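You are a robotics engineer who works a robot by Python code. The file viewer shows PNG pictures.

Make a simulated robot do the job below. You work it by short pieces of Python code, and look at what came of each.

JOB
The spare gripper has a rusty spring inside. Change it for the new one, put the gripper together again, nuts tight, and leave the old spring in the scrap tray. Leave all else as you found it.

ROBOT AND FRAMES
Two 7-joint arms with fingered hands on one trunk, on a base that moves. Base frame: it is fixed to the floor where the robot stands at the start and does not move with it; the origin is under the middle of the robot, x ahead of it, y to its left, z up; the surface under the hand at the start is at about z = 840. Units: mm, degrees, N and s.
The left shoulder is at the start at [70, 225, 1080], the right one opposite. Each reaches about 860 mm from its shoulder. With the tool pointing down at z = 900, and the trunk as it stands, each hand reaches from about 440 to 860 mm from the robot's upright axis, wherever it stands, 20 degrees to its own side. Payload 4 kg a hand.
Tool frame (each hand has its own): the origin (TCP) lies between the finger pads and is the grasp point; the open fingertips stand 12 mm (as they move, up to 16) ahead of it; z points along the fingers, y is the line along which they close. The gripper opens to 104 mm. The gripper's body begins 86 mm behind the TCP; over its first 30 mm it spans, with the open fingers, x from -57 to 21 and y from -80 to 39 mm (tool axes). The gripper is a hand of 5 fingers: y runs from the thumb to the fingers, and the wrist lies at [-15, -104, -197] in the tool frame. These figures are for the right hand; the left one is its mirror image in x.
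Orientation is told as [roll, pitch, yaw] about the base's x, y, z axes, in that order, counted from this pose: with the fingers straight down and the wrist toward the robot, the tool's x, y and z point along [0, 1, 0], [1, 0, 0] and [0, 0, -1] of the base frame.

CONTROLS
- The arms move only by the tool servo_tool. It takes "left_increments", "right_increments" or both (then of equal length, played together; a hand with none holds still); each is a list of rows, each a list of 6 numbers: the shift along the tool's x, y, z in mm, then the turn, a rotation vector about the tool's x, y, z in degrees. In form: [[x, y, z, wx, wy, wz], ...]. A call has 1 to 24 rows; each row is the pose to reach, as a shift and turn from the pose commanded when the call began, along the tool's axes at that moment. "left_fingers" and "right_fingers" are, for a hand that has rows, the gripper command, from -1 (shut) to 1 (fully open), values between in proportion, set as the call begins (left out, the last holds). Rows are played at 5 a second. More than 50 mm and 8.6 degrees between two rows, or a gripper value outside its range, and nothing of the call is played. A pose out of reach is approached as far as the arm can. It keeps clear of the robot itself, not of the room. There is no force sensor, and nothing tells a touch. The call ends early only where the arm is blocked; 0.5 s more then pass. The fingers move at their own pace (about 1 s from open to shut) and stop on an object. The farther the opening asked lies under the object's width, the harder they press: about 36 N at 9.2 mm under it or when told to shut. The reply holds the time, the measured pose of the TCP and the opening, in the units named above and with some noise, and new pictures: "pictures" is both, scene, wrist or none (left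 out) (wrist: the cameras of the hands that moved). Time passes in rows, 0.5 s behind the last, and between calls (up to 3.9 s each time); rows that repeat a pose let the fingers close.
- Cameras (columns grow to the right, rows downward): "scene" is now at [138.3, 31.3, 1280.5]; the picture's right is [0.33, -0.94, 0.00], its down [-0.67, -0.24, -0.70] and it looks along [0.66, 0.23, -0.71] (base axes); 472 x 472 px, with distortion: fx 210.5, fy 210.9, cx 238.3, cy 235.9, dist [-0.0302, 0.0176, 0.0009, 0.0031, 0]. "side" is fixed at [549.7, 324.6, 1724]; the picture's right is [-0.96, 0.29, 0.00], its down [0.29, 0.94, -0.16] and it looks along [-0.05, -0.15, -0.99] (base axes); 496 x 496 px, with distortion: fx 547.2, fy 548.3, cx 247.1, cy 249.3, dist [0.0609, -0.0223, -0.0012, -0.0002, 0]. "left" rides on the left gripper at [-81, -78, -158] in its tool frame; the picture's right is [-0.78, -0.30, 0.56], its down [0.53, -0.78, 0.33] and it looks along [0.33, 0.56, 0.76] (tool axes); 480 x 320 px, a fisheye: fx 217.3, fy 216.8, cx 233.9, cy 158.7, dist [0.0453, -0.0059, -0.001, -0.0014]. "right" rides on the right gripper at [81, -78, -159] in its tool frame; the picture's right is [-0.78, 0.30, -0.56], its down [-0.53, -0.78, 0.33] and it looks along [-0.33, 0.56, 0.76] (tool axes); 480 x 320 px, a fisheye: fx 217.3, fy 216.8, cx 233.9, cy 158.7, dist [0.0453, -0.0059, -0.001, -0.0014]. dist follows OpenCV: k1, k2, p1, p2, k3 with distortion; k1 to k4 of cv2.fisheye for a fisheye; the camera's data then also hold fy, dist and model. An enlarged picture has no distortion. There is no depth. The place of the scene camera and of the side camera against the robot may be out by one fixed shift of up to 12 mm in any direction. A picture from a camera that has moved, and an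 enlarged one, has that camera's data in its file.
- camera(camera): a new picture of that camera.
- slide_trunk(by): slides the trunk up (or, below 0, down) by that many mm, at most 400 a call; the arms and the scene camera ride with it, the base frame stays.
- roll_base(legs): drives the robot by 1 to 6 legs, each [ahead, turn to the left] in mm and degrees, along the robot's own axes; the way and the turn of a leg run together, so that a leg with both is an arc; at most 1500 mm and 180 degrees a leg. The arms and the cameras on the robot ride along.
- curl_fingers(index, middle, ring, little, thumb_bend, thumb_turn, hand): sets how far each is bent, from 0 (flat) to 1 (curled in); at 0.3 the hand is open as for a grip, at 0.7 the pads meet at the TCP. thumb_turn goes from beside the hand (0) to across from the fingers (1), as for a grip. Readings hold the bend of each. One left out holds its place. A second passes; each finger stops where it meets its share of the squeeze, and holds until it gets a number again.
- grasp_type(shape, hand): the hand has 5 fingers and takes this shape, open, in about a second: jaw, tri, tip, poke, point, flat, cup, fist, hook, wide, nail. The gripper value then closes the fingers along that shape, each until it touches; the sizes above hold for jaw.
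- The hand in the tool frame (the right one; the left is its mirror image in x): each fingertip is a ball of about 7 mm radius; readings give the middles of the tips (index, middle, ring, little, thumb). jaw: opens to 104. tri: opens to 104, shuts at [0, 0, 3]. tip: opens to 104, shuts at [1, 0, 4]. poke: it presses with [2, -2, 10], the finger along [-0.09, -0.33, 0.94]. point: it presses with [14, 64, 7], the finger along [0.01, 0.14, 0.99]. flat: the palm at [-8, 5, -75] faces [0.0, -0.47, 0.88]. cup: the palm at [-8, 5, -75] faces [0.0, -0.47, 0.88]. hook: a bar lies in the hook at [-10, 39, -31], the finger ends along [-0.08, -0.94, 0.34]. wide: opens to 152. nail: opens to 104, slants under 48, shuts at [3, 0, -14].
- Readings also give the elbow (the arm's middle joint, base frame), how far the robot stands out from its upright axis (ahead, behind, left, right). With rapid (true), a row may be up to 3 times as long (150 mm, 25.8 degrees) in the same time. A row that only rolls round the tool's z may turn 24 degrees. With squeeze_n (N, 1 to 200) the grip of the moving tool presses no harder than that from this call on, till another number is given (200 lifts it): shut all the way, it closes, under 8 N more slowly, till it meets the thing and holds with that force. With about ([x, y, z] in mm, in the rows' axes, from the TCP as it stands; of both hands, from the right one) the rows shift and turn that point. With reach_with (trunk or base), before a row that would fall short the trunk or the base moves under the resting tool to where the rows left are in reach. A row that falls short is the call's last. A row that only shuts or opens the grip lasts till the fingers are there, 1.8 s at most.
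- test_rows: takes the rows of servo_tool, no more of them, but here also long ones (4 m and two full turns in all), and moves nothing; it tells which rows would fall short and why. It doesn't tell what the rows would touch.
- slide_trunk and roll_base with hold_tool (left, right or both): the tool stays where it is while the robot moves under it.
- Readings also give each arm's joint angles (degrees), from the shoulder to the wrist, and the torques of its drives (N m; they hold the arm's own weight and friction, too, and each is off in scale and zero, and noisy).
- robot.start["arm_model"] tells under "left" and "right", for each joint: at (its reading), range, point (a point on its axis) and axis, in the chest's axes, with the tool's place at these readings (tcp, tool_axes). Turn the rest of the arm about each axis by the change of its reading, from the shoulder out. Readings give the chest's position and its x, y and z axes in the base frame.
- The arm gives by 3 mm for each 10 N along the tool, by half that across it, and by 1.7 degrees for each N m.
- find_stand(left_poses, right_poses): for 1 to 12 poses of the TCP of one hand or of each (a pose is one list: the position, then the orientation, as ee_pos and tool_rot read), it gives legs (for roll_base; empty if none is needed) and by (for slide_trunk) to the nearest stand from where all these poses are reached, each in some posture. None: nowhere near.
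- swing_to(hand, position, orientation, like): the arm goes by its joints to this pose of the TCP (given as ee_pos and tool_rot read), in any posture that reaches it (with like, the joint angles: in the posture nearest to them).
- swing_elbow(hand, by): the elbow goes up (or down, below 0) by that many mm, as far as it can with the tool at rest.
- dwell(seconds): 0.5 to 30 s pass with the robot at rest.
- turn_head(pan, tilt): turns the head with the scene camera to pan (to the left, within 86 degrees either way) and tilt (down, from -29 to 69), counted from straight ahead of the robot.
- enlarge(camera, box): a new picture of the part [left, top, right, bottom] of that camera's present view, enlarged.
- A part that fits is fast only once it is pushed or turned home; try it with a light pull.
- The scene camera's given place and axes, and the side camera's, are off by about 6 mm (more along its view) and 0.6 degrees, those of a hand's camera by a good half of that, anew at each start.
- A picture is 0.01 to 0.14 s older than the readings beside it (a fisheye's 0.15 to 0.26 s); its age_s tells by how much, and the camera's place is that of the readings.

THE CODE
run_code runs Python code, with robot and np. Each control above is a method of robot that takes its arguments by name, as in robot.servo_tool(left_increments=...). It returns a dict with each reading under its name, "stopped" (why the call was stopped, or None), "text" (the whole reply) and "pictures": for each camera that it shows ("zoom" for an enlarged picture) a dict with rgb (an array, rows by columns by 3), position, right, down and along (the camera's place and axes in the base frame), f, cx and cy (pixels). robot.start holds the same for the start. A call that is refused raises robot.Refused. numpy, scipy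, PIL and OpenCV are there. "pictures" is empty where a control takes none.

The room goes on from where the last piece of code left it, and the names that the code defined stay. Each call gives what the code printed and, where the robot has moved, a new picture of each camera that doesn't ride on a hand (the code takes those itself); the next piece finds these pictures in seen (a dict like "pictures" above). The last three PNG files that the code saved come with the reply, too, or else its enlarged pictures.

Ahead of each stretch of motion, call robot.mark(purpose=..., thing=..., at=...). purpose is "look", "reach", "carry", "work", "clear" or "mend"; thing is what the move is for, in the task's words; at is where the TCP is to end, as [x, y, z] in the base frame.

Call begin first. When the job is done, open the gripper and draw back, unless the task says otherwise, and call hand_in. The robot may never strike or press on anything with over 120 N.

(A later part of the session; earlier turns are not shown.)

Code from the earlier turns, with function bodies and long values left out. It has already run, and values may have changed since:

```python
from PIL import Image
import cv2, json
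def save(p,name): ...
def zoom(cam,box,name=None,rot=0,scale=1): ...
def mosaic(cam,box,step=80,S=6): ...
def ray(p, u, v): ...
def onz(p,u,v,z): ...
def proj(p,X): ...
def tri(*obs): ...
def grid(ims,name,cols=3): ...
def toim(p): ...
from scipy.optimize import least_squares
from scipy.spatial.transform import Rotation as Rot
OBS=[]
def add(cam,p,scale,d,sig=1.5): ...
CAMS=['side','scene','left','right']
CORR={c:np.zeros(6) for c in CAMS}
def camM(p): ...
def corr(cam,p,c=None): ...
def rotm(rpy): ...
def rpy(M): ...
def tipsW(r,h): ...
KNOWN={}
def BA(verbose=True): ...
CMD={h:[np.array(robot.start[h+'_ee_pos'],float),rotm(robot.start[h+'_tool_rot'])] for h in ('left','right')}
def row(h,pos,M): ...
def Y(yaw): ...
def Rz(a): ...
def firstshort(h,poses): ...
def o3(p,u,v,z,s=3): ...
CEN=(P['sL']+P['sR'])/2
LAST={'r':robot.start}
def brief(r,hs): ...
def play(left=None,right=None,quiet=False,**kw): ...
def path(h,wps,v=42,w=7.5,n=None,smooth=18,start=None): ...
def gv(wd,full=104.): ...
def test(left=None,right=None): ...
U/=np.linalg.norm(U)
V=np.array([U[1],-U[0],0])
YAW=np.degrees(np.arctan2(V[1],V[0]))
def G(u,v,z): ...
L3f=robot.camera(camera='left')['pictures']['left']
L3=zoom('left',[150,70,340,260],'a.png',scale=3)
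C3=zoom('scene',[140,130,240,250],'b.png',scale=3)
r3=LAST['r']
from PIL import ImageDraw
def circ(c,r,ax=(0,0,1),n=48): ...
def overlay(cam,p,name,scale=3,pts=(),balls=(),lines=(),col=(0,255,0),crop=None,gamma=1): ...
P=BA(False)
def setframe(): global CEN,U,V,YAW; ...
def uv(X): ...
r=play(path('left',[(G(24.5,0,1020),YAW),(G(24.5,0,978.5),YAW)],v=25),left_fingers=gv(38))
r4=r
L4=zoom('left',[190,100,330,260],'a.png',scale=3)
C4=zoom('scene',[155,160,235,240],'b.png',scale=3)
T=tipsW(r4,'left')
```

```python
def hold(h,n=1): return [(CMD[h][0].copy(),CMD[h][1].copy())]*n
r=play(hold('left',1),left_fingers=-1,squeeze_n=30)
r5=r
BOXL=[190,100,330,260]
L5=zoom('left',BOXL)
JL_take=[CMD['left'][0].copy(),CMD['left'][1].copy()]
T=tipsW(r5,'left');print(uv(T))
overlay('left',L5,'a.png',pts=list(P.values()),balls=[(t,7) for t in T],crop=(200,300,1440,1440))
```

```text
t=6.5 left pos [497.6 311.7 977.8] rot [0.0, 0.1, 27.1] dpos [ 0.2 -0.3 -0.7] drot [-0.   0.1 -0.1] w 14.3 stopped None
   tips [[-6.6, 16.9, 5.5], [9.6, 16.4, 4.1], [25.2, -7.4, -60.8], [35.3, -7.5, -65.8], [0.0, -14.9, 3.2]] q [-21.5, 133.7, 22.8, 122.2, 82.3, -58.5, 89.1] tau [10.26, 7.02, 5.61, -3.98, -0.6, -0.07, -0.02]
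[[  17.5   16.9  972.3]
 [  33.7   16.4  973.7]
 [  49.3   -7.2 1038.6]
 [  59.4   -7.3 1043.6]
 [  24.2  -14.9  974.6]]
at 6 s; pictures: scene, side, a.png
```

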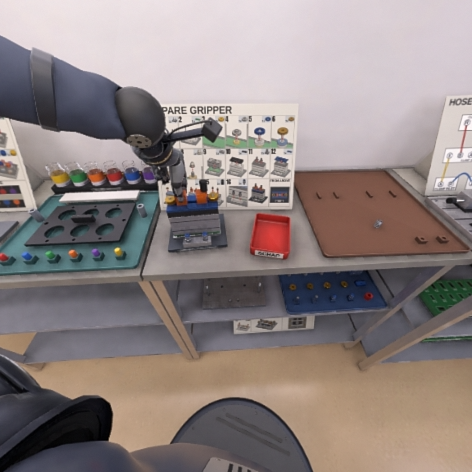

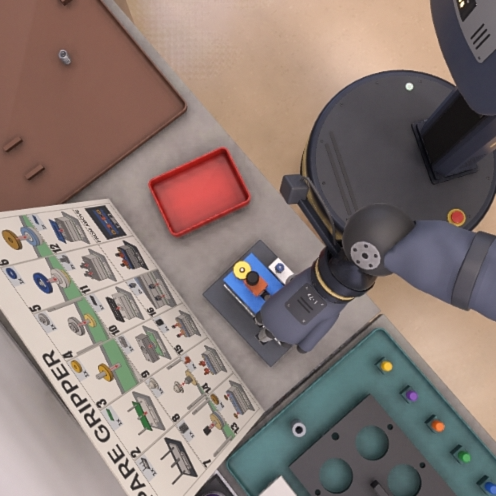

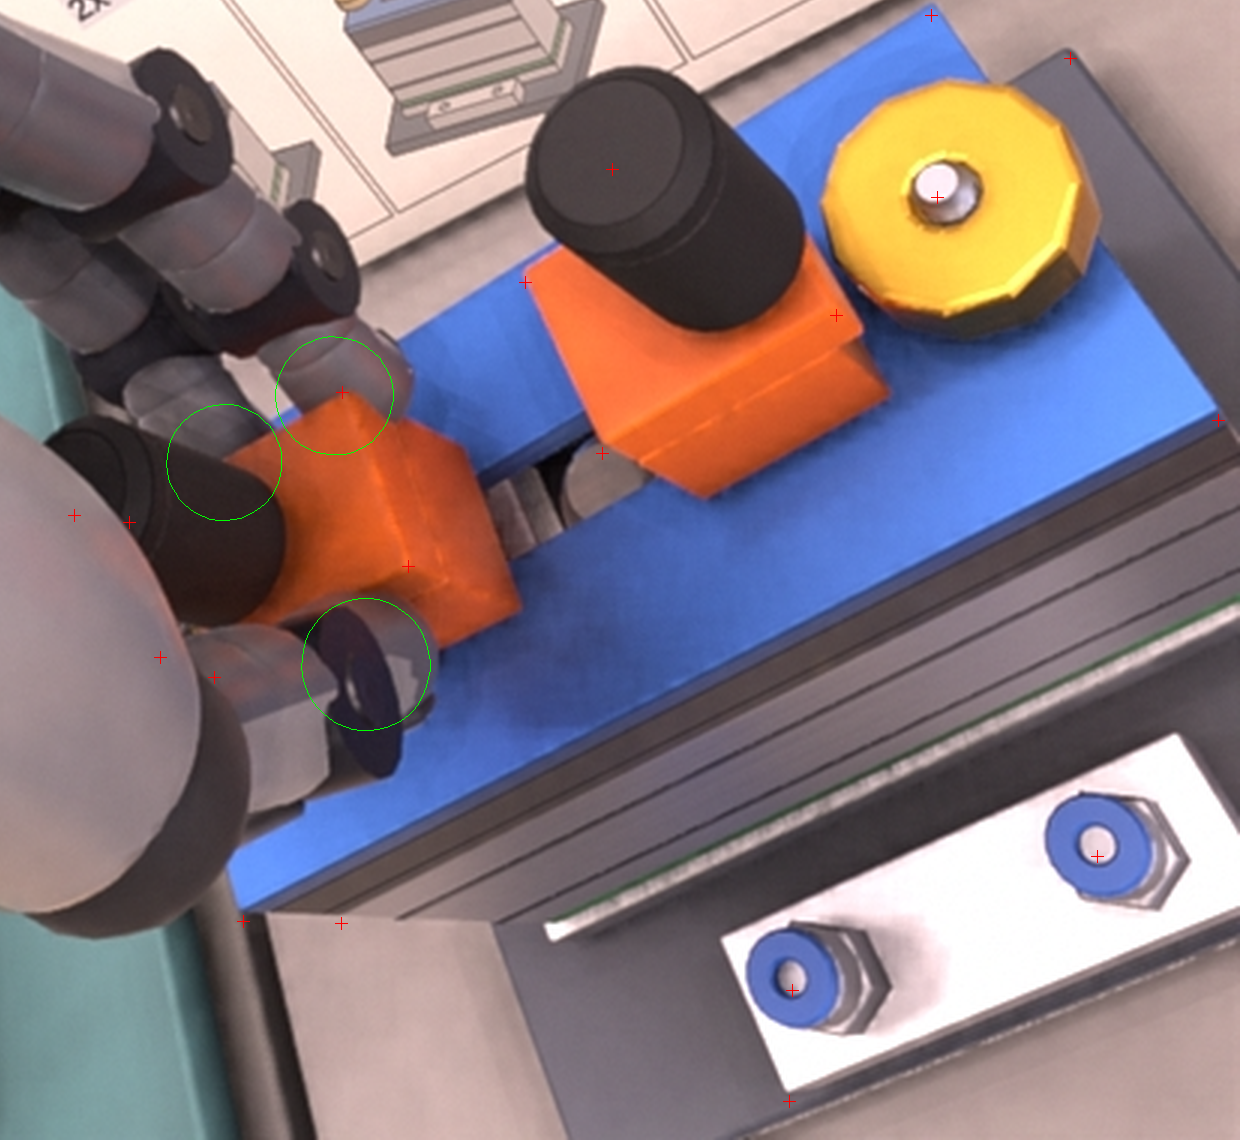

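```python
robot.mark(purpose='work',thing='left jaw: pull off its slider',at=[float(x) for x in G(24.5,0,1008)])
p0=CMD['left'][0].copy()
r=play([(p0+[0,0,d],Y(YAW)) for d in (2,5,9,14,21,29.5)])
r6=r
L6=zoom('left',BOXL);C6=zoom('scene',[155,160,235,240])
overlay('left',L6,'a.png',pts=list(P.values()),crop=(200,300,1440,1440))
overlay('scene',C6,'b.png',scale=2.5,pts=list(P.values()))
```

```text
t=8.2 left pos [ 497.9  311.3 1008. ] rot [0.1, 0.1, 27.3] dpos [ 0.5 -0.7  0. ] drot [0.  0.1 0.1] w 9.5 stopped None
   tips [[-10.1, 7.7, 2.6], [7.0, 17.2, 4.3], [24.7, -4.8, -66.7], [36.7, -5.4, -71.4], [-1.9, -12.2, 1.4]] q [-18.5, 134.3, 24.4, 120.1, 87.6, -60.9, 84.6] tau [10.52, 7.24, 5.91, -4.54, -0.57, 0.0, -0.06]
at 8 s; pictures: scene, side, a.png, b.png
```

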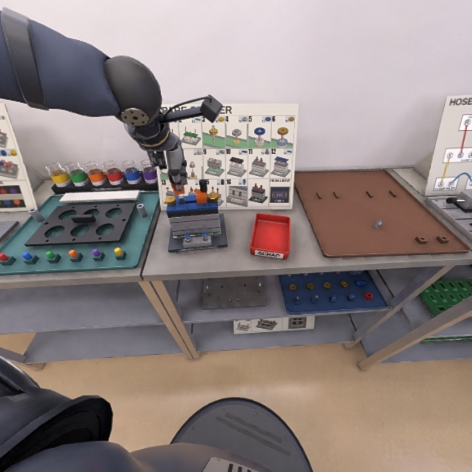

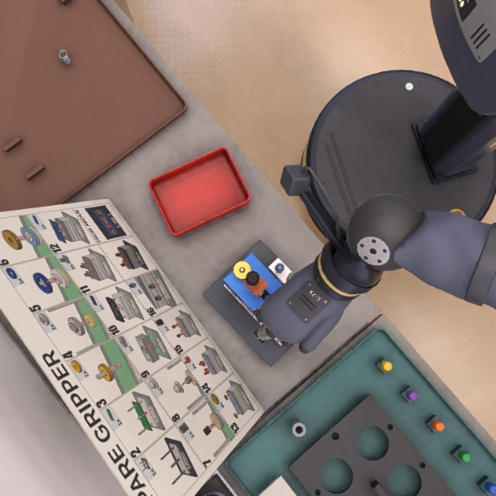

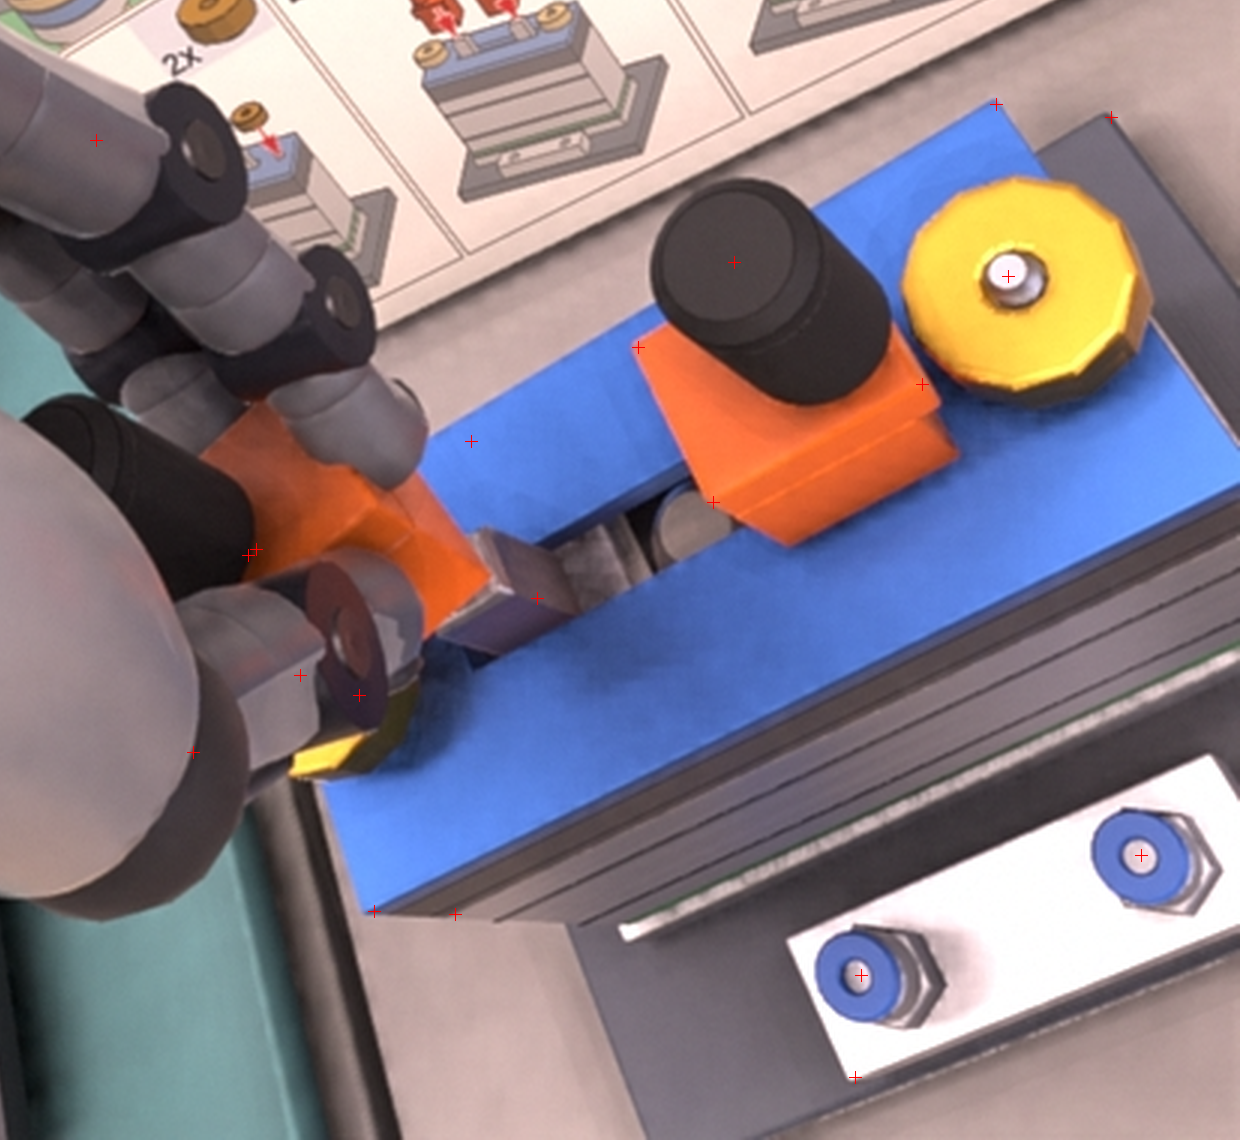

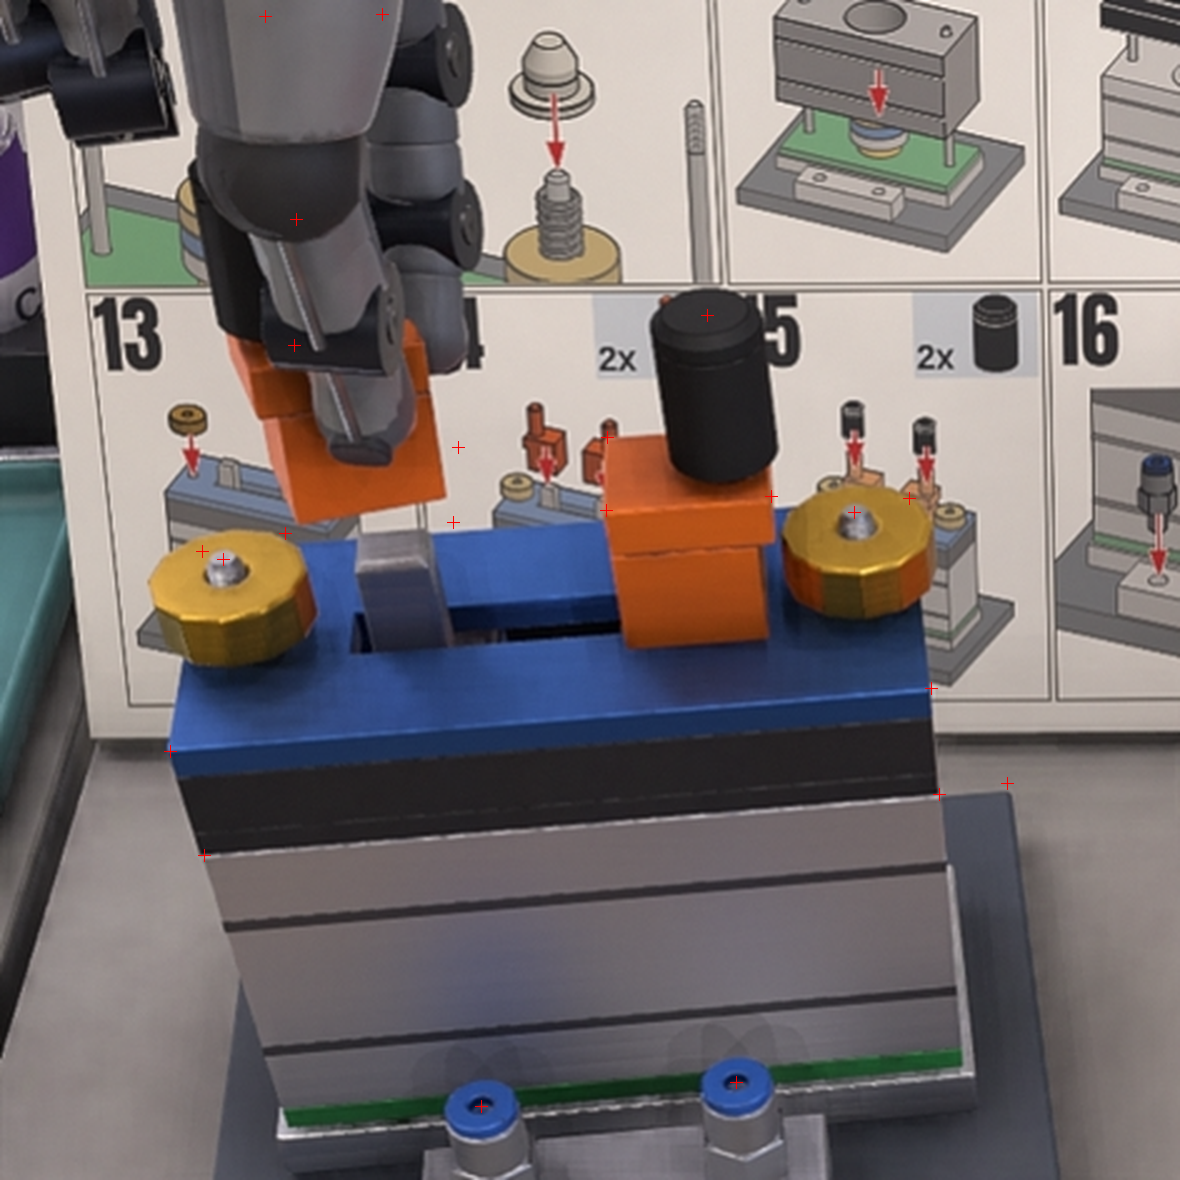

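```python
def box(x0,x1,y0,y1,z0,z1):
    c=[(x0,y0),(x1,y0),(x1,y1),(x0,y1),(x0,y0)]
    return [np.array([(x,y,z) for x,y in c],float) for z in (z0,z1)]+[np.array([(x,y,z0),(x,y,z1)],float) for x,y in c[:4]]
# part frames: x = V (back), y = U (left), z up.  jaw L: origin bottom centre, outer side +y
def jawmodel(s=1):
    L=box(-11,11,-11*s,11*s,0,20)+box(-11,11,-11*s,15.6*s,20,28)+[circ((0,9*s,28),9),circ((0,9*s,53),9),circ((0,9*s,56),7)]
    return L
def TT(L,pos,M): return [np.array(l)@M.T+pos for l in L]
def fitpose(obs,pos0,M0,free=(0,1,2,3,4,5),prior=None):
    # obs: (cam,pic,scale,modelpt,u,v)
    def un(x):
        y=np.zeros(6);y[list(free)]=x
        return pos0+y[:3],Rot.from_rotvec(y[3:],degrees=True).as_matrix()@M0
    def res(x):
        p,M=un(x);r=[]
        for cam,pic,s,X,u,v in obs:
            r+=list((proj(corr(cam,pic),M@np.array(X,float)+p)[0]+.5)*s-.5-[u,v])
        if prior is not None: r+=list(x/np.array(prior))
        return np.array(r)
    s=least_squares(res,np.zeros(len(free)));p,M=un(s.x)
    print('res',s.fun.round(0),'\npos',p.round(1),'uv',uv(p),'rpy',Rot.from_matrix(M).as_euler('xyz',degrees=True).round(1))
    return p,M
# check the model on the seated right jaw first
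jR=TT(jawmodel(-1),G(-23.2,0,953.8),Rz(YAW))
ob=[('left',L6,3,(11,-11,28),461,702),('left',L6,3,(-11,-11,0),690,878),('left',L6,3,(-11,-11,20),612,828),
 ('scene',C6,2.5,(-11,11,0),296,523),('scene',C6,2.5,(-11,-11,0),445,497),('scene',C6,2.5,(-11,15.6,20),258,418),('scene',C6,2.5,(11,-11,28),413,321)]
pj,Mj=fitpose(ob,G(23,0,984),Rz(YAW))
a=overlay('left',L6,None,lines=jR+TT(jawmodel(1),pj,Mj),crop=(200,400,1200,1100))
b=overlay('scene',C6,None,scale=2.5,lines=jR+TT(jawmodel(1),pj,Mj),crop=(100,100,1000,800))
grid([a,b],'a.png',1)
```

```text
res [ 23. -15.  13.   7.   6.  -4.   3.   7. -10.   8.  -7.  -2. -41. -29.] 
pos [494.  315.6 982.9] uv [ 29.2  -1.4 982.9] rpy [ 6.4  8.2 49.3]
at 8 s; pictures: a.png
```

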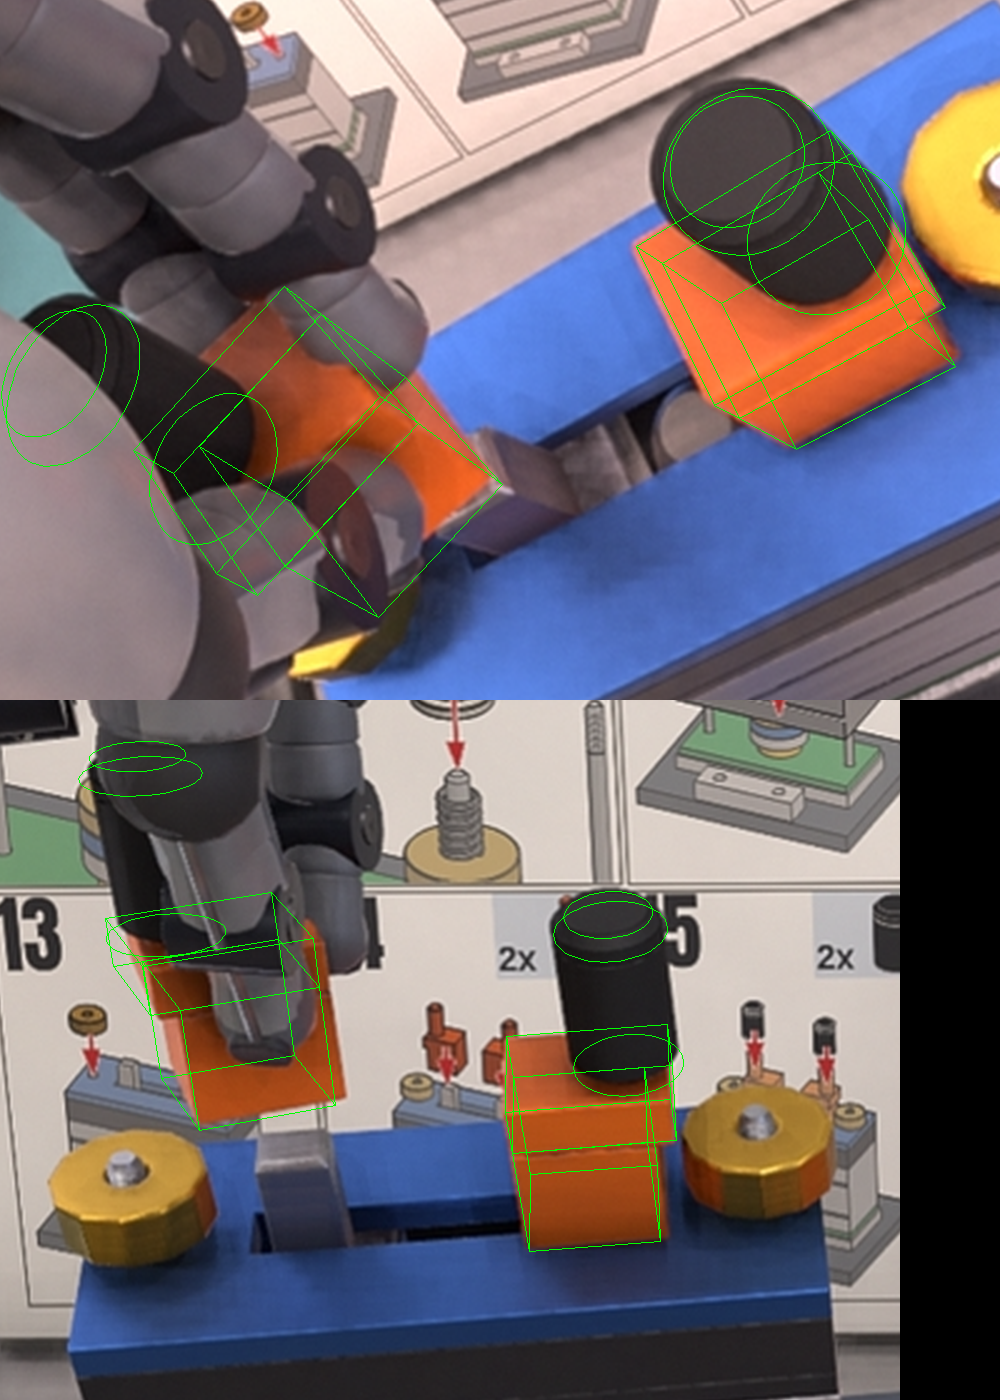

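```python
def jawmodel(s=1):
    return box(-11,11,-11.5*s,11.5*s,0,19.5)+box(-11,11,-11.5*s,15.5*s,19.5,28)+[circ((0,8.5*s,28),8.7),circ((0,8.5*s,54),8.7),circ((0,8.5*s,56),6.7)]
ob=[('left',L6,3,(11,-11.5,28),461,702),('left',L6,3,(-11,-11.5,0),690,878),('left',L6,3,(-11,-11.5,19.5),612,828),('left',L6,3,(-11,-11.5,28),586,797),
 ('scene',C6,2.5,(-11,11.5,0),296,523),('scene',C6,2.5,(-11,-11.5,0),445,497),('scene',C6,2.5,(-11,15.5,19.5),258,418),('scene',C6,2.5,(-11,-11.5,28),418,324)]
pj,Mj=fitpose(ob,G(23,0,984),Rz(YAW))
jR=TT(jawmodel(-1),G(-23.5,0,953.8),Rz(YAW))
a=overlay('left',L6,None,lines=jR+TT(jawmodel(1),pj,Mj),crop=(200,400,1200,1100))
b=overlay('scene',C6,None,scale=2.5,lines=jR+TT(jawmodel(1),pj,Mj),crop=(100,100,1000,800))
grid([a,b],'a.png',1)
R6=robot.camera(camera='right')['pictures']['right'];save(R6,'b.png')
```

```text
res [ -1.  -1.   5.   1.   6.  -3.  -5.   2.   3.   2. -10.  -6.   0.  -2.
  -1.   4.] 
pos [492.  315.3 986.6] uv [ 29.9  -3.3 986.6] rpy [ 7.2  3.4 56.3]
at 8 s; pictures: a.png, b.png
```

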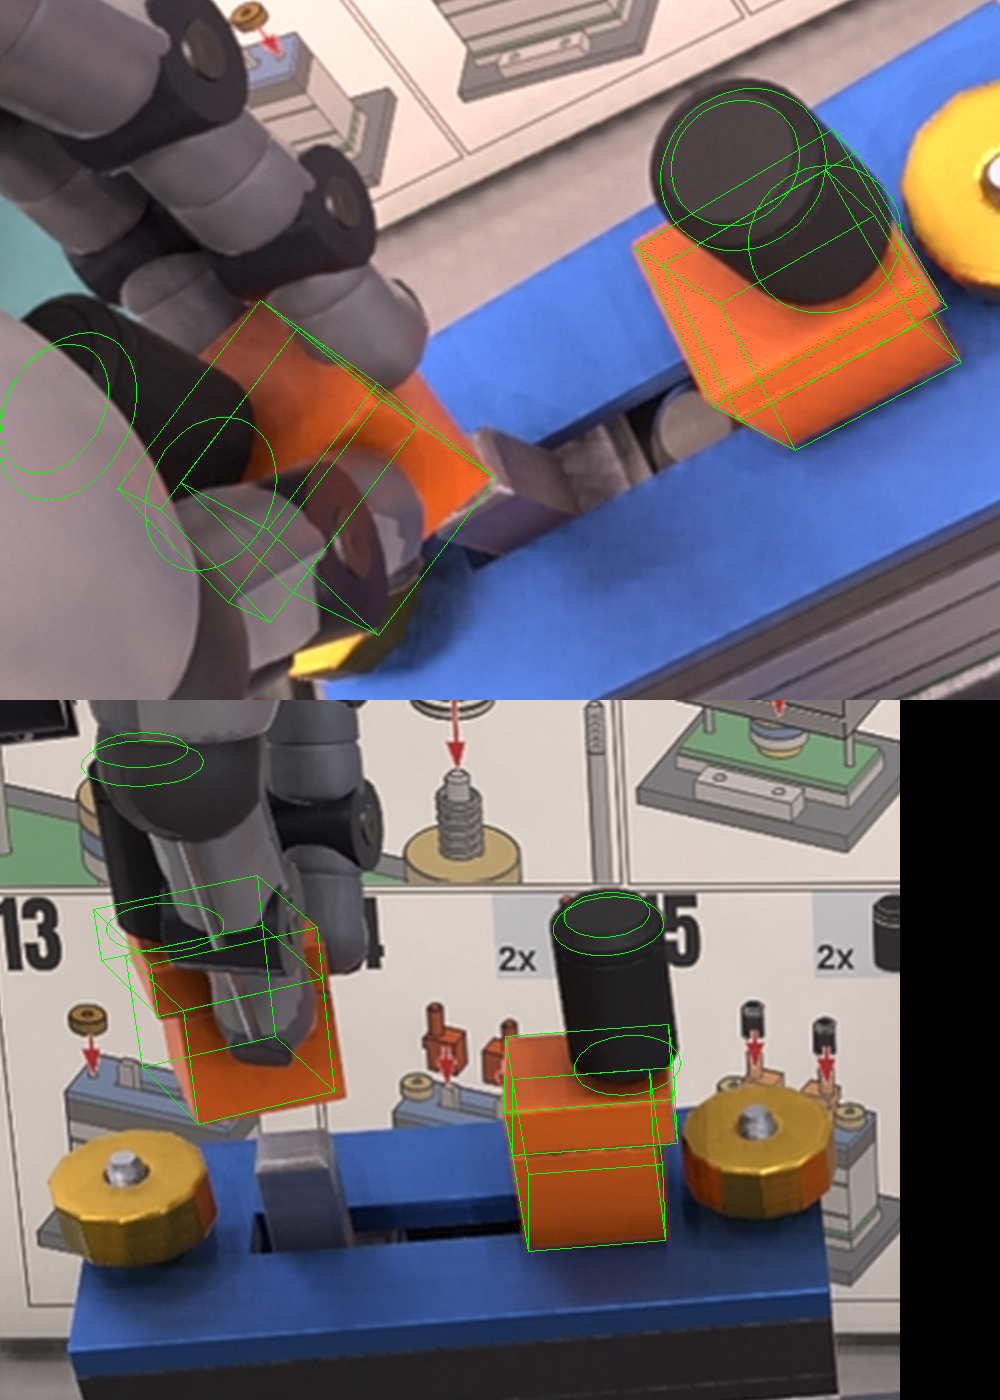

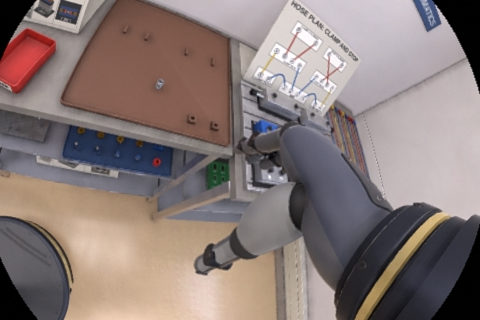

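```python
from scipy.ndimage import map_coordinates,gaussian_filter
# primitives: ('b',x0,x1,y0,y1,z0,z1) ; ('c',cx,cy,r,z0,z1); optional trailing 'n' = occluder only
def hit(prim,O,D):
    # O (3,), D (n,3): does segment O->O+D (t<0.997) hit the primitive
    eps=0.12
    if prim[0]=='b':
        lo=np.array(prim[1:7:2],float)+eps;hi=np.array(prim[2:7:2],float)-eps
        with np.errstate(all='ignore'):
            t1=(lo-O)/D;t2=(hi-O)/D
        a=np.minimum(t1,t2).max(1);b=np.maximum(t1,t2).min(1)
    else:
        _,cx,cy,r,z0,z1=prim[:6];r-=eps
        o=O[:2]-[cx,cy];A=(D[:,:2]**2).sum(1);B=D[:,:2]@o;C=o@o-r*r;disc=B*B-A*C
        sq=np.sqrt(np.maximum(disc,0));a=(-B-sq)/A;b=np.where(disc>0,(-B+sq)/A,-1)
        t1=(z0+eps-O[2])/D[:,2];t2=(z1-eps-O[2])/D[:,2]
        a=np.maximum(a,np.minimum(t1,t2));b=np.minimum(b,np.maximum(t1,t2))
    return (a<b)&(a<1)&(b>0)
def samples(prims,O,step=1.0):
    X=[];Tn=[]
    def seg(a,b):
        a=np.array(a,float);b=np.array(b,float);n=max(1,int(np.linalg.norm(b-a)/step));t=(np.arange(n)+.5)/n
        X.append(a+np.outer(t,b-a));Tn.append(np.tile((b-a)/np.linalg.norm(b-a),(n,1)))
    for p in prims:
        if p[-1]=='n': continue
        if p[0]=='b':
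            for L in box(*p[1:7]):
                for a,b in zip(L[:-1],L[1:]): seg(a,b)
        else:
            _,cx,cy,r,z0,z1=p[:6];n=max(12,int(2*np.pi*r/step));t=np.arange(n)*2*np.pi/n
            for z in ((z1,) if p[-1]=='t' else (z0,z1)):
                X.append(np.c_[cx+r*np.cos(t),cy+r*np.sin(t),np.full(n,z)]);Tn.append(np.c_[-np.sin(t),np.cos(t),0*t])
            o=O[:2]-[cx,cy];d=np.linalg.norm(o)
            if d>r and p[-1]!='t':
                for s in (1,-1):
                    a=np.arctan2(o[1],o[0])+s*np.arccos(r/d);seg([cx+r*np.cos(a),cy+r*np.sin(a),z0],[cx+r*np.cos(a),cy+r*np.sin(a),z1])
    X=np.vstack(X);Tn=np.vstack(Tn);vis=np.ones(len(X),bool)
    for p in prims: vis&=~hit(p,O,X-O)
    return X[vis],Tn[vis]
def cq(cam,p): return p['_q'] if '_q' in p else corr(cam,p)
def edgefit(views,prims,pos,M,free=(0,1,2,3,4,5),ranges=(8,6,4,3,2,2),prior=(5,5,5,8,8,8),step=1.0,name=None,scale=2.5,gthr=3,pad=40):
    # views: list of (cam,pic[,mask polygons in 3x px])
    pos=np.array(pos,float);pos0,M0=pos.copy(),M.copy();x=np.zeros(len(free))
    def un(x):
        y=np.zeros(6);y[list(free)]=x
        return pos0+y[:3],Rot.from_rotvec(y[3:],degrees=True).as_matrix()@M0
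    ims=[gaussian_filter(255*(np.asarray(v[1]['rgb'],float)/255)**.7,(0.7,0.7,0)) for v in views];qs=[cq(v[0],v[1]) for v in views]
    for R in ranges:
        pos,M=un(x);D=[]
        for v,im,q in zip(views,ims,qs):
            X,Tn=samples(prims,M.T@(q['position']-pos),step)
            a=proj(q,X@M.T+pos);b=proj(q,(X+.1*Tn)@M.T+pos);t=b-a;t/=np.linalg.norm(t,axis=1)[:,None]+1e-12;nr=np.c_[-t[:,1],t[:,0]]
            H,W=im.shape[:2];ok=(a[:,0]>R+3)&(a[:,0]<W-R-4)&(a[:,1]>R+3)&(a[:,1]<H-R-4)
            if len(v)>2:
                for poly in v[2]: ok&=np.array([cv2.pointPolygonTest(np.array(poly,np.float32)/3,(float(u),float(w)),False)<0 for u,w in a])
            X,a,nr,t=X[ok],a[ok],nr[ok],t[ok]
            s=np.arange(-R-1,R+1.01,.25);prof=0
            for k in (-1.5,0,1.5):
                pts=a[:,None]+k*t[:,None]+s[None,:,None]*nr[:,None]
                prof=prof+np.stack([map_coordinates(im[...,c],[pts[...,1],pts[...,0]],order=1) for c in range(3)],-1)/3
            g=np.linalg.norm(prof[:,8:]-prof[:,:-8],axis=-1)/2;ss=s[4:-4]
            k=(g*np.exp(-.5*(ss/(R*.9))**2)).argmax(1)
            for _ in range(4):
                i=np.arange(len(k));k=np.where(g[i,np.minimum(k+1,len(ss)-1)]>g[i,k],np.minimum(k+1,len(ss)-1),np.where(g[i,np.maximum(k-1,0)]>g[i,k],np.maximum(k-1,0),k))
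            gm=g[np.arange(len(k)),k];ok=(gm>gthr)&(k>0)&(k<len(ss)-1)
            D.append((q,X[ok],(a+ss[k][:,None]*nr)[ok],nr[ok],np.minimum(1,gm[ok]/(4*gthr))))
        def res(x):
            p,Mx=un(x)
            return np.concatenate([((proj(q,X@Mx.T+p)-m)*n).sum(1)*w for q,X,m,n,w in D]+[x/np.array(prior)[list(free)]])
        s_=least_squares(res,x,loss='cauchy',f_scale=max(.5,R/4));x=s_.x
    pos,M=un(x)
    info=f"n={len(s_.fun)} med={np.median(abs(s_.fun)):.2f}"
    if name: show(views,prims,pos,M,name,scale,pad,D)
    return pos,M,info
def show(views,prims,pos,M,name,scale=2.5,pad=40,D=None):
    out=[]
    for i,v in enumerate(views):
        q=cq(v[0],v[1]);im=toim(v[1]);im=Image.fromarray((255*(np.asarray(im)/255.)**.8).astype(np.uint8)).resize((int(im.width*scale),int(im.height*scale)),Image.LANCZOS);d=ImageDraw.Draw(im)
        X,_=samples(prims,M.T@(q['position']-pos),.5);a=(proj(q,X@M.T+pos)+.5)*scale-.5
        for u,w in a: d.rectangle([u-.5,w-.5,u+.5,w+.5],fill=(0,255,0))
        lo=np.maximum(a.min(0)-pad*scale,0);hi=np.minimum(a.max(0)+pad*scale,im.size)
        out.append(im.crop((*lo.astype(int),*hi.astype(int))))
    if name: grid(out,name,len(out) if len(out)<3 else 2)
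    return out
def eul(M): return Rot.from_matrix(M).as_euler('xyz',degrees=True).round(1)
# static model in frame: origin (CEN xy, z=0), x=V, y=U
BASEM=[('b',-61.5,-39.7,-36,36,856,868.7),('c',-51,22,6.3,880,889.4,'t'),('c',-51,-22,6.3,880,889.4,'t'),('c',-51,22,8.5,868,880,'n'),('c',-51,-22,8.5,868,880,'n'),('c',-51,22,2.1,880,889.4,'t'),('c',-51,-22,2.1,880,889.4,'t')]
STACK=[('b',-27.7,27.7,-61.9,61.9,949,953.7),('b',-27.7,27.7,-61.9,61.9,868,949,'n')]
def NUTo(s): return [('c',0,52*s,13.5,954,965,'n'),('c',0,52*s,2,965,970.7,'t')]
def JAW(s): return [('b',-11,11,*sorted((-11.5*s,11.5*s)),0,19.5),('b',-11,11,*sorted((-11.5*s,15.5*s)),19.5,28),('c',0,8.5*s,8.7,28,54),('c',0,8.5*s,6.7,54,56,'t')]
GP,GM=G(0,0,0),Rz(YAW)
def refine(cam,p,prims,mask=(),name=None,**kw):
    p.pop('_q',None)
    q=corr(cam,p);c=G(0,0,940);pr=[(x[0],*x[1:5],x[5]-940,x[6]-940,*x[7:]) if x[0]=='b' else (*x[:4],x[4]-940,x[5]-940,*x[6:]) for x in prims]
    pos,M,info=edgefit([(cam,p,mask)],pr,c,GM,name=name,**{'prior':(.5,.5,.5,.1,.1,.1),**kw})
    dM=GM@M.T
    q['position']=c+dM@(q['position']-pos)
    for k in ('right','down','along'): q[k]=dM@q[k]
    p['_q']=q;print('refine',cam,'object seen shifted by (u,v,z)',(uv(pos)-uv(c)).round(2),'rot',Rot.from_matrix(dM.T).as_rotvec(degrees=True).round(2),info)
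    return pos-c
HANDMASK=[[(0,0),(560,330),(680,720),(720,900),(600,1100),(440,1260),(0,1300)]]
jRo=[('b',-11,11,-39,-12,954,982,'n'),('c',0,-32,9,982,1010,'n')]
refine('left',L6,BASEM+STACK+NUTo(1)+NUTo(-1)+jRo,HANDMASK,'a.png')
refine('scene',C6,BASEM+STACK+NUTo(1)+NUTo(-1)+jRo,(),'b.png')
p,M,i=edgefit([('left',L6),('scene',C6)],JAW(-1),G(-23.5,0,953.8),GM,name='c.png');print(uv(p),eul(M),i)
```

```text
refine left object seen shifted by (u,v,z) [-0.1 -0.4  3.2] rot [ 0.09  0.02 -0.11] n=696 med=0.29
refine scene object seen shifted by (u,v,z) [ 0.2 -0.7  0.5] rot [ 0.38 -0.56 -0.04] n=558 med=0.48
[-2.400e+01 -4.000e-01  9.551e+02] [-0.6 -0.2 28.2] n=725 med=0.51
at 8 s; pictures: a.png, b.png, c.png
```

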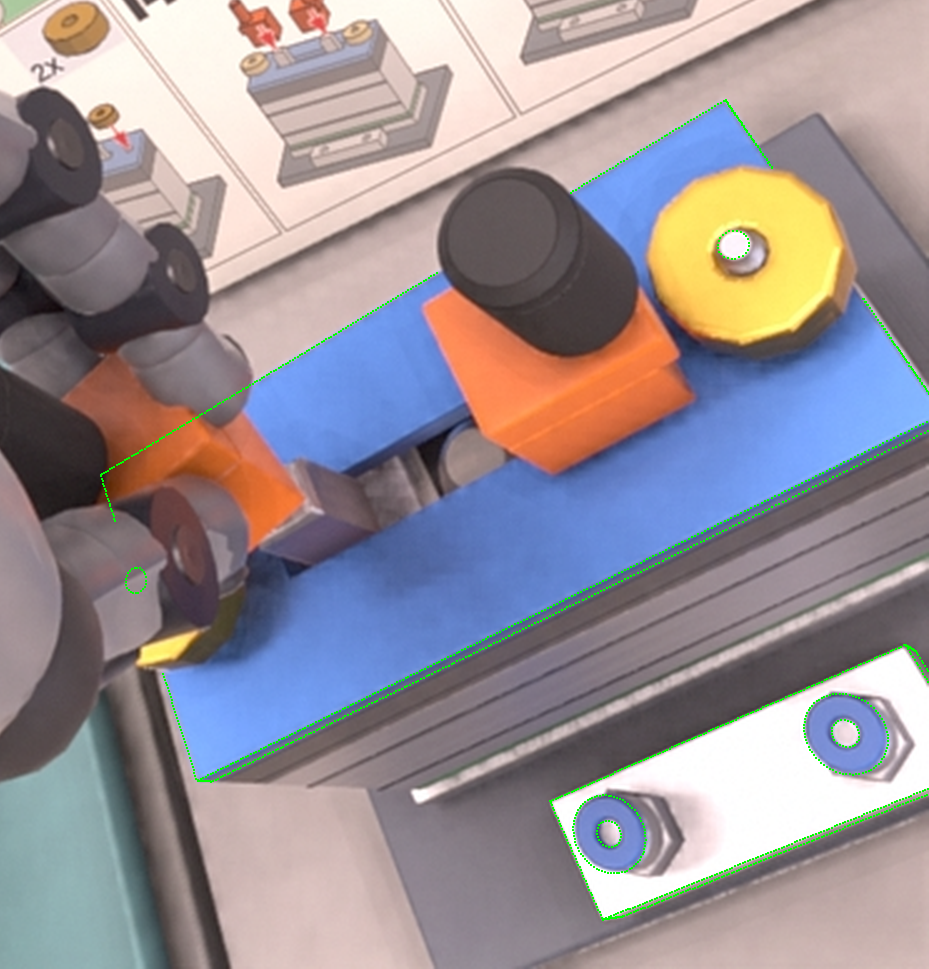

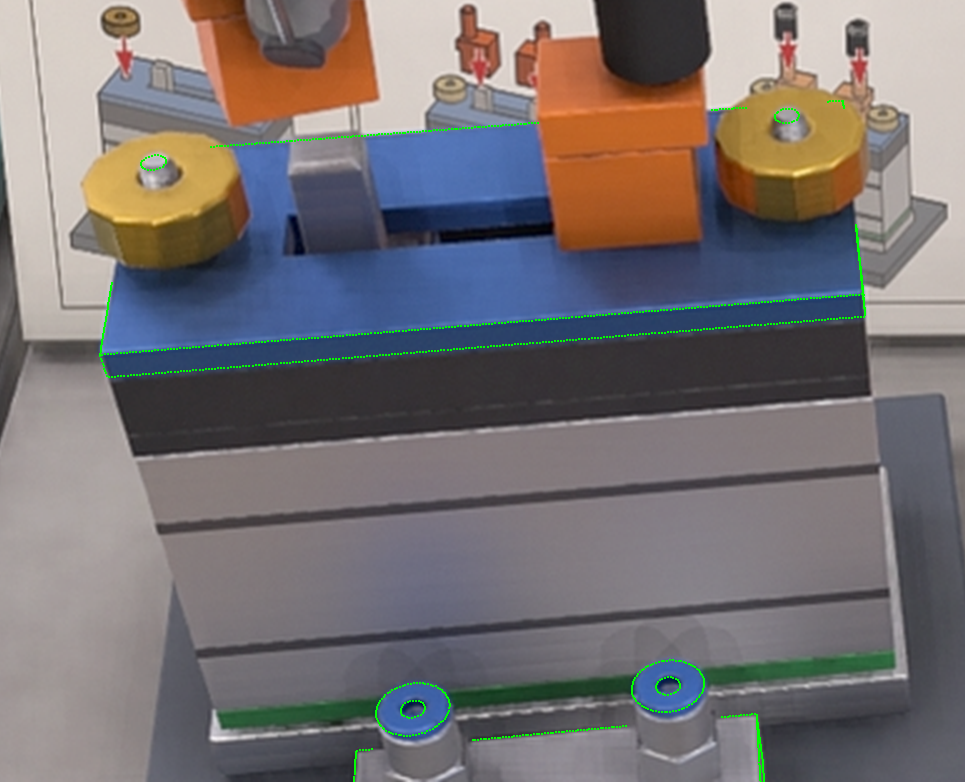

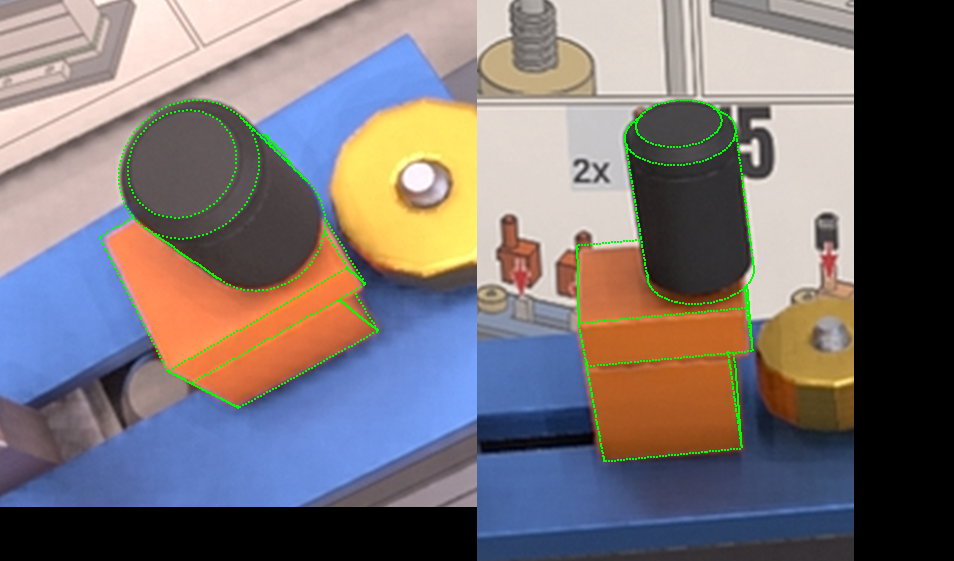

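```python
L6b=zoom('left',BOXL);C6b=zoom('scene',[155,160,235,240])
print({k:v for k,v in L6b.items() if k!='rgb'},L6['position'],L6['age_s'])
ST0=BASEM+STACK+NUTo(1)+NUTo(-1)+jRo
refine('left',L6b,ST0,HANDMASK)
refine('scene',C6b,ST0,())
fm=[[(0,0),(560,330),(640,700),(600,790),(470,700),(300,680),(220,720),(380,900),(560,850),(630,930),(560,1070),(440,1260),(0,1300)]]
cm=[[(230,0),(600,0),(570,440),(500,440),(500,530),(460,560),(380,540),(310,440),(310,300),(240,220)]]
p,M,i=edgefit([('left',L6b,fm),('scene',C6b,cm)],JAW(1),pj+[1,0,0],Rot.from_euler('xyz',[3,3,48],degrees=True).as_matrix(),ranges=(10,10,8,8,6,6,4,3,2,2),name='c.png',scale=4);print(uv(p),eul(M),i)
```

```text
{'position': array([ 464.7,  203.8, 1166.8]), 'right': array([ 0.0923, -0.8244, -0.5584]), 'down': array([-0.9359,  0.1195, -0.3313]), 'along': array([ 0.34  ,  0.5532, -0.7606]), 'f': 580.6, 'cx': 157.0, 'cy': 170.5, 'age_s': 0.209} [ 464.7  203.8 1166.8] 0.209
refine left object seen shifted by (u,v,z) [-0.1 -0.4  3.2] rot [ 0.07  0.01 -0.12] n=686 med=0.30
refine scene object seen shifted by (u,v,z) [ 0.2 -0.7  0.5] rot [ 0.39 -0.53 -0.02] n=553 med=0.29
[ 27.1  -1.8 985.4] [ 5.4  6.1 44.7] n=346 med=0.48
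at 8 s; pictures: none, as the robot has not moved
```

View /workdir/runs/start0/c.png

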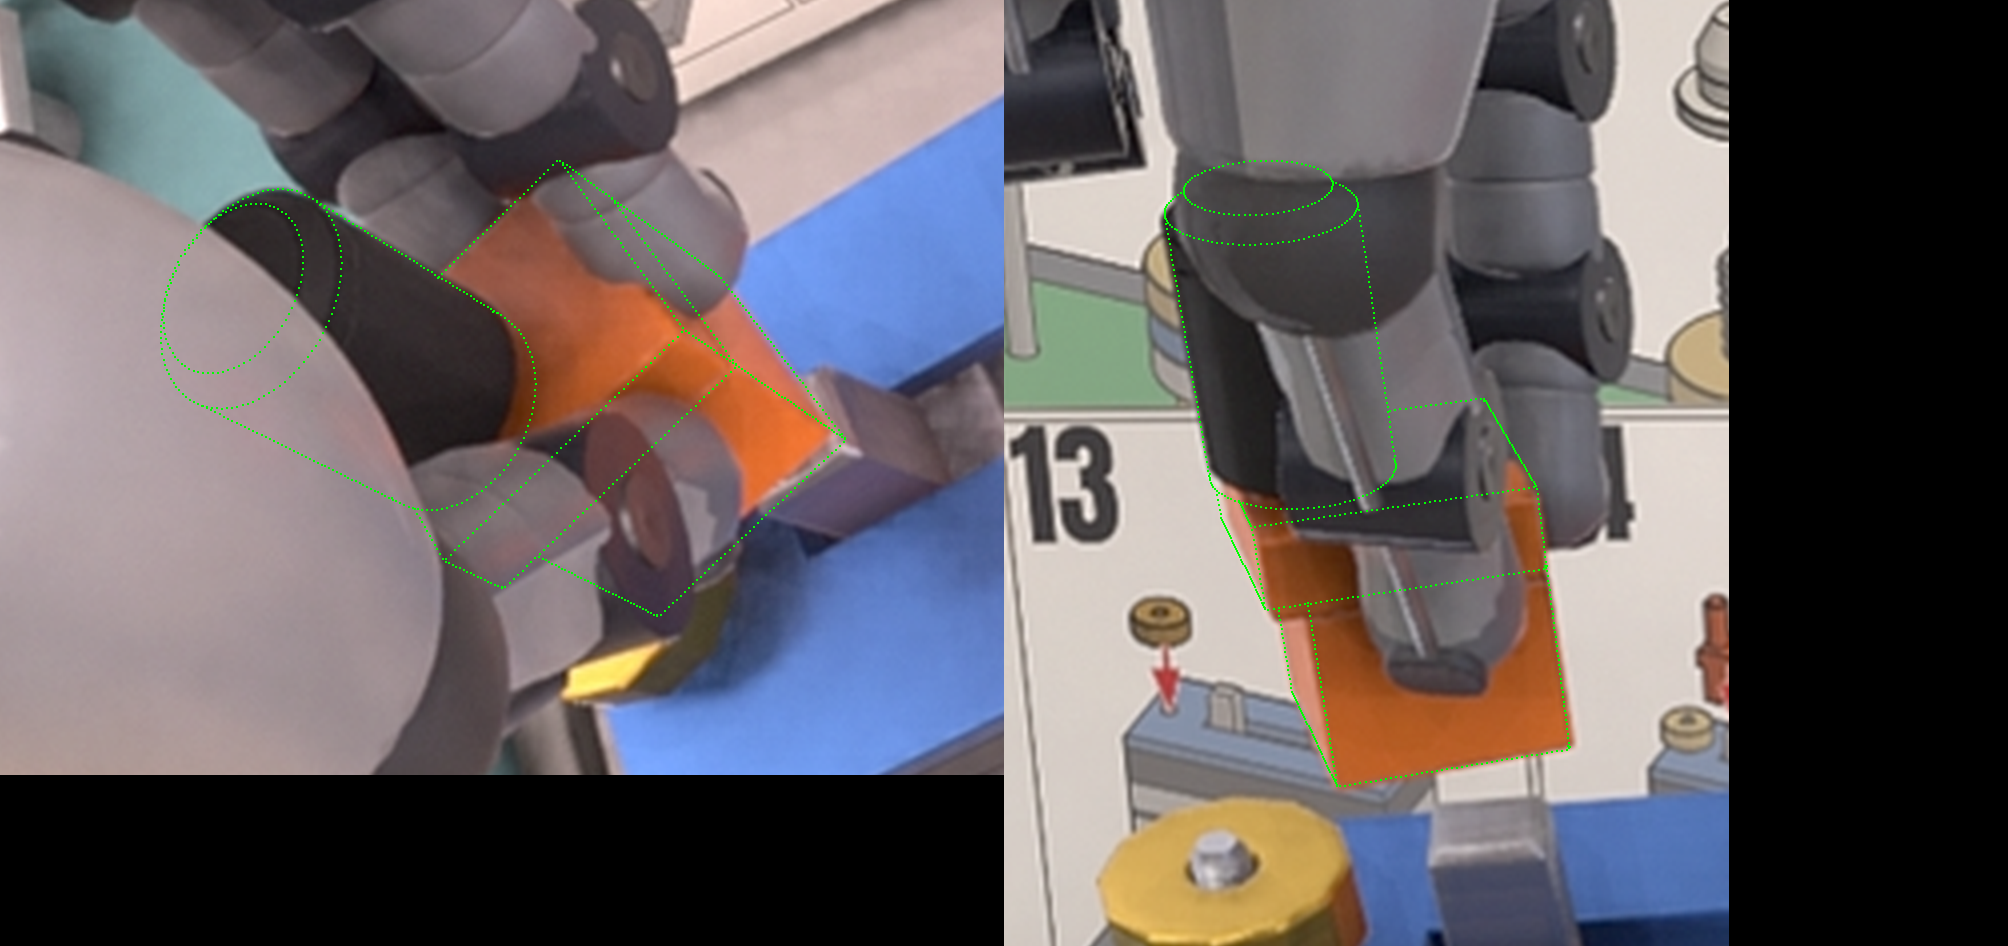

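```python
L6b.pop('_q');C6b.pop('_q')
pj,Mj,i=edgefit([('left',L6b,fm),('scene',C6b,cm)],JAW(1),p,M,ranges=(6,6,4,3,2,2));print(uv(pj),eul(Mj),i)
def boxat(cam,X,half):
    # enlarge round a world point
    p=robot.camera(camera=cam)['pictures'][cam];q=corr(cam,p);c=(np.array(X)-q['position'])@np.array([q['right'],q['down'],q['along']]).T
    K=np.array([[p['f'],0,p['cx']],[0,p['fy'],p['cy']],[0,0,1]])
    if p.get('model')=='fisheye': u=cv2.fisheye.projectPoints(c.reshape(1,1,3),np.zeros(3),np.zeros(3),K,np.array(p['dist']))[0].ravel()
    else: u=cv2.projectPoints(c.reshape(1,3),np.zeros(3),np.zeros(3),K,np.array(p['dist']))[0].ravel()
    H,W=p['rgb'].shape[:2];u=np.clip(u,half,[W-half,H-half])
    return [int(u[0]-half),int(u[1]-half),int(u[0]+half),int(u[1]+half)]
def zat(cam,X,half): return zoom(cam,boxat(cam,X,half))
Z={}
for nm,X in (('spr',[711,-193,858]),('bar',[815,-45,850])):
    for cam in ('side','scene','right'):
        Z[nm,cam]=zat(cam,X,{'spr':14,'bar':32 if cam=='side' else 20}[nm])
grid([toim(Z[k]).resize((500,500)) for k in Z],'a.png',3)
```

```text
[ 27.6  -1.5 987.3] [ 5.3  6.3 44.1] n=321 med=0.49
at 8 s; pictures: a.png
```

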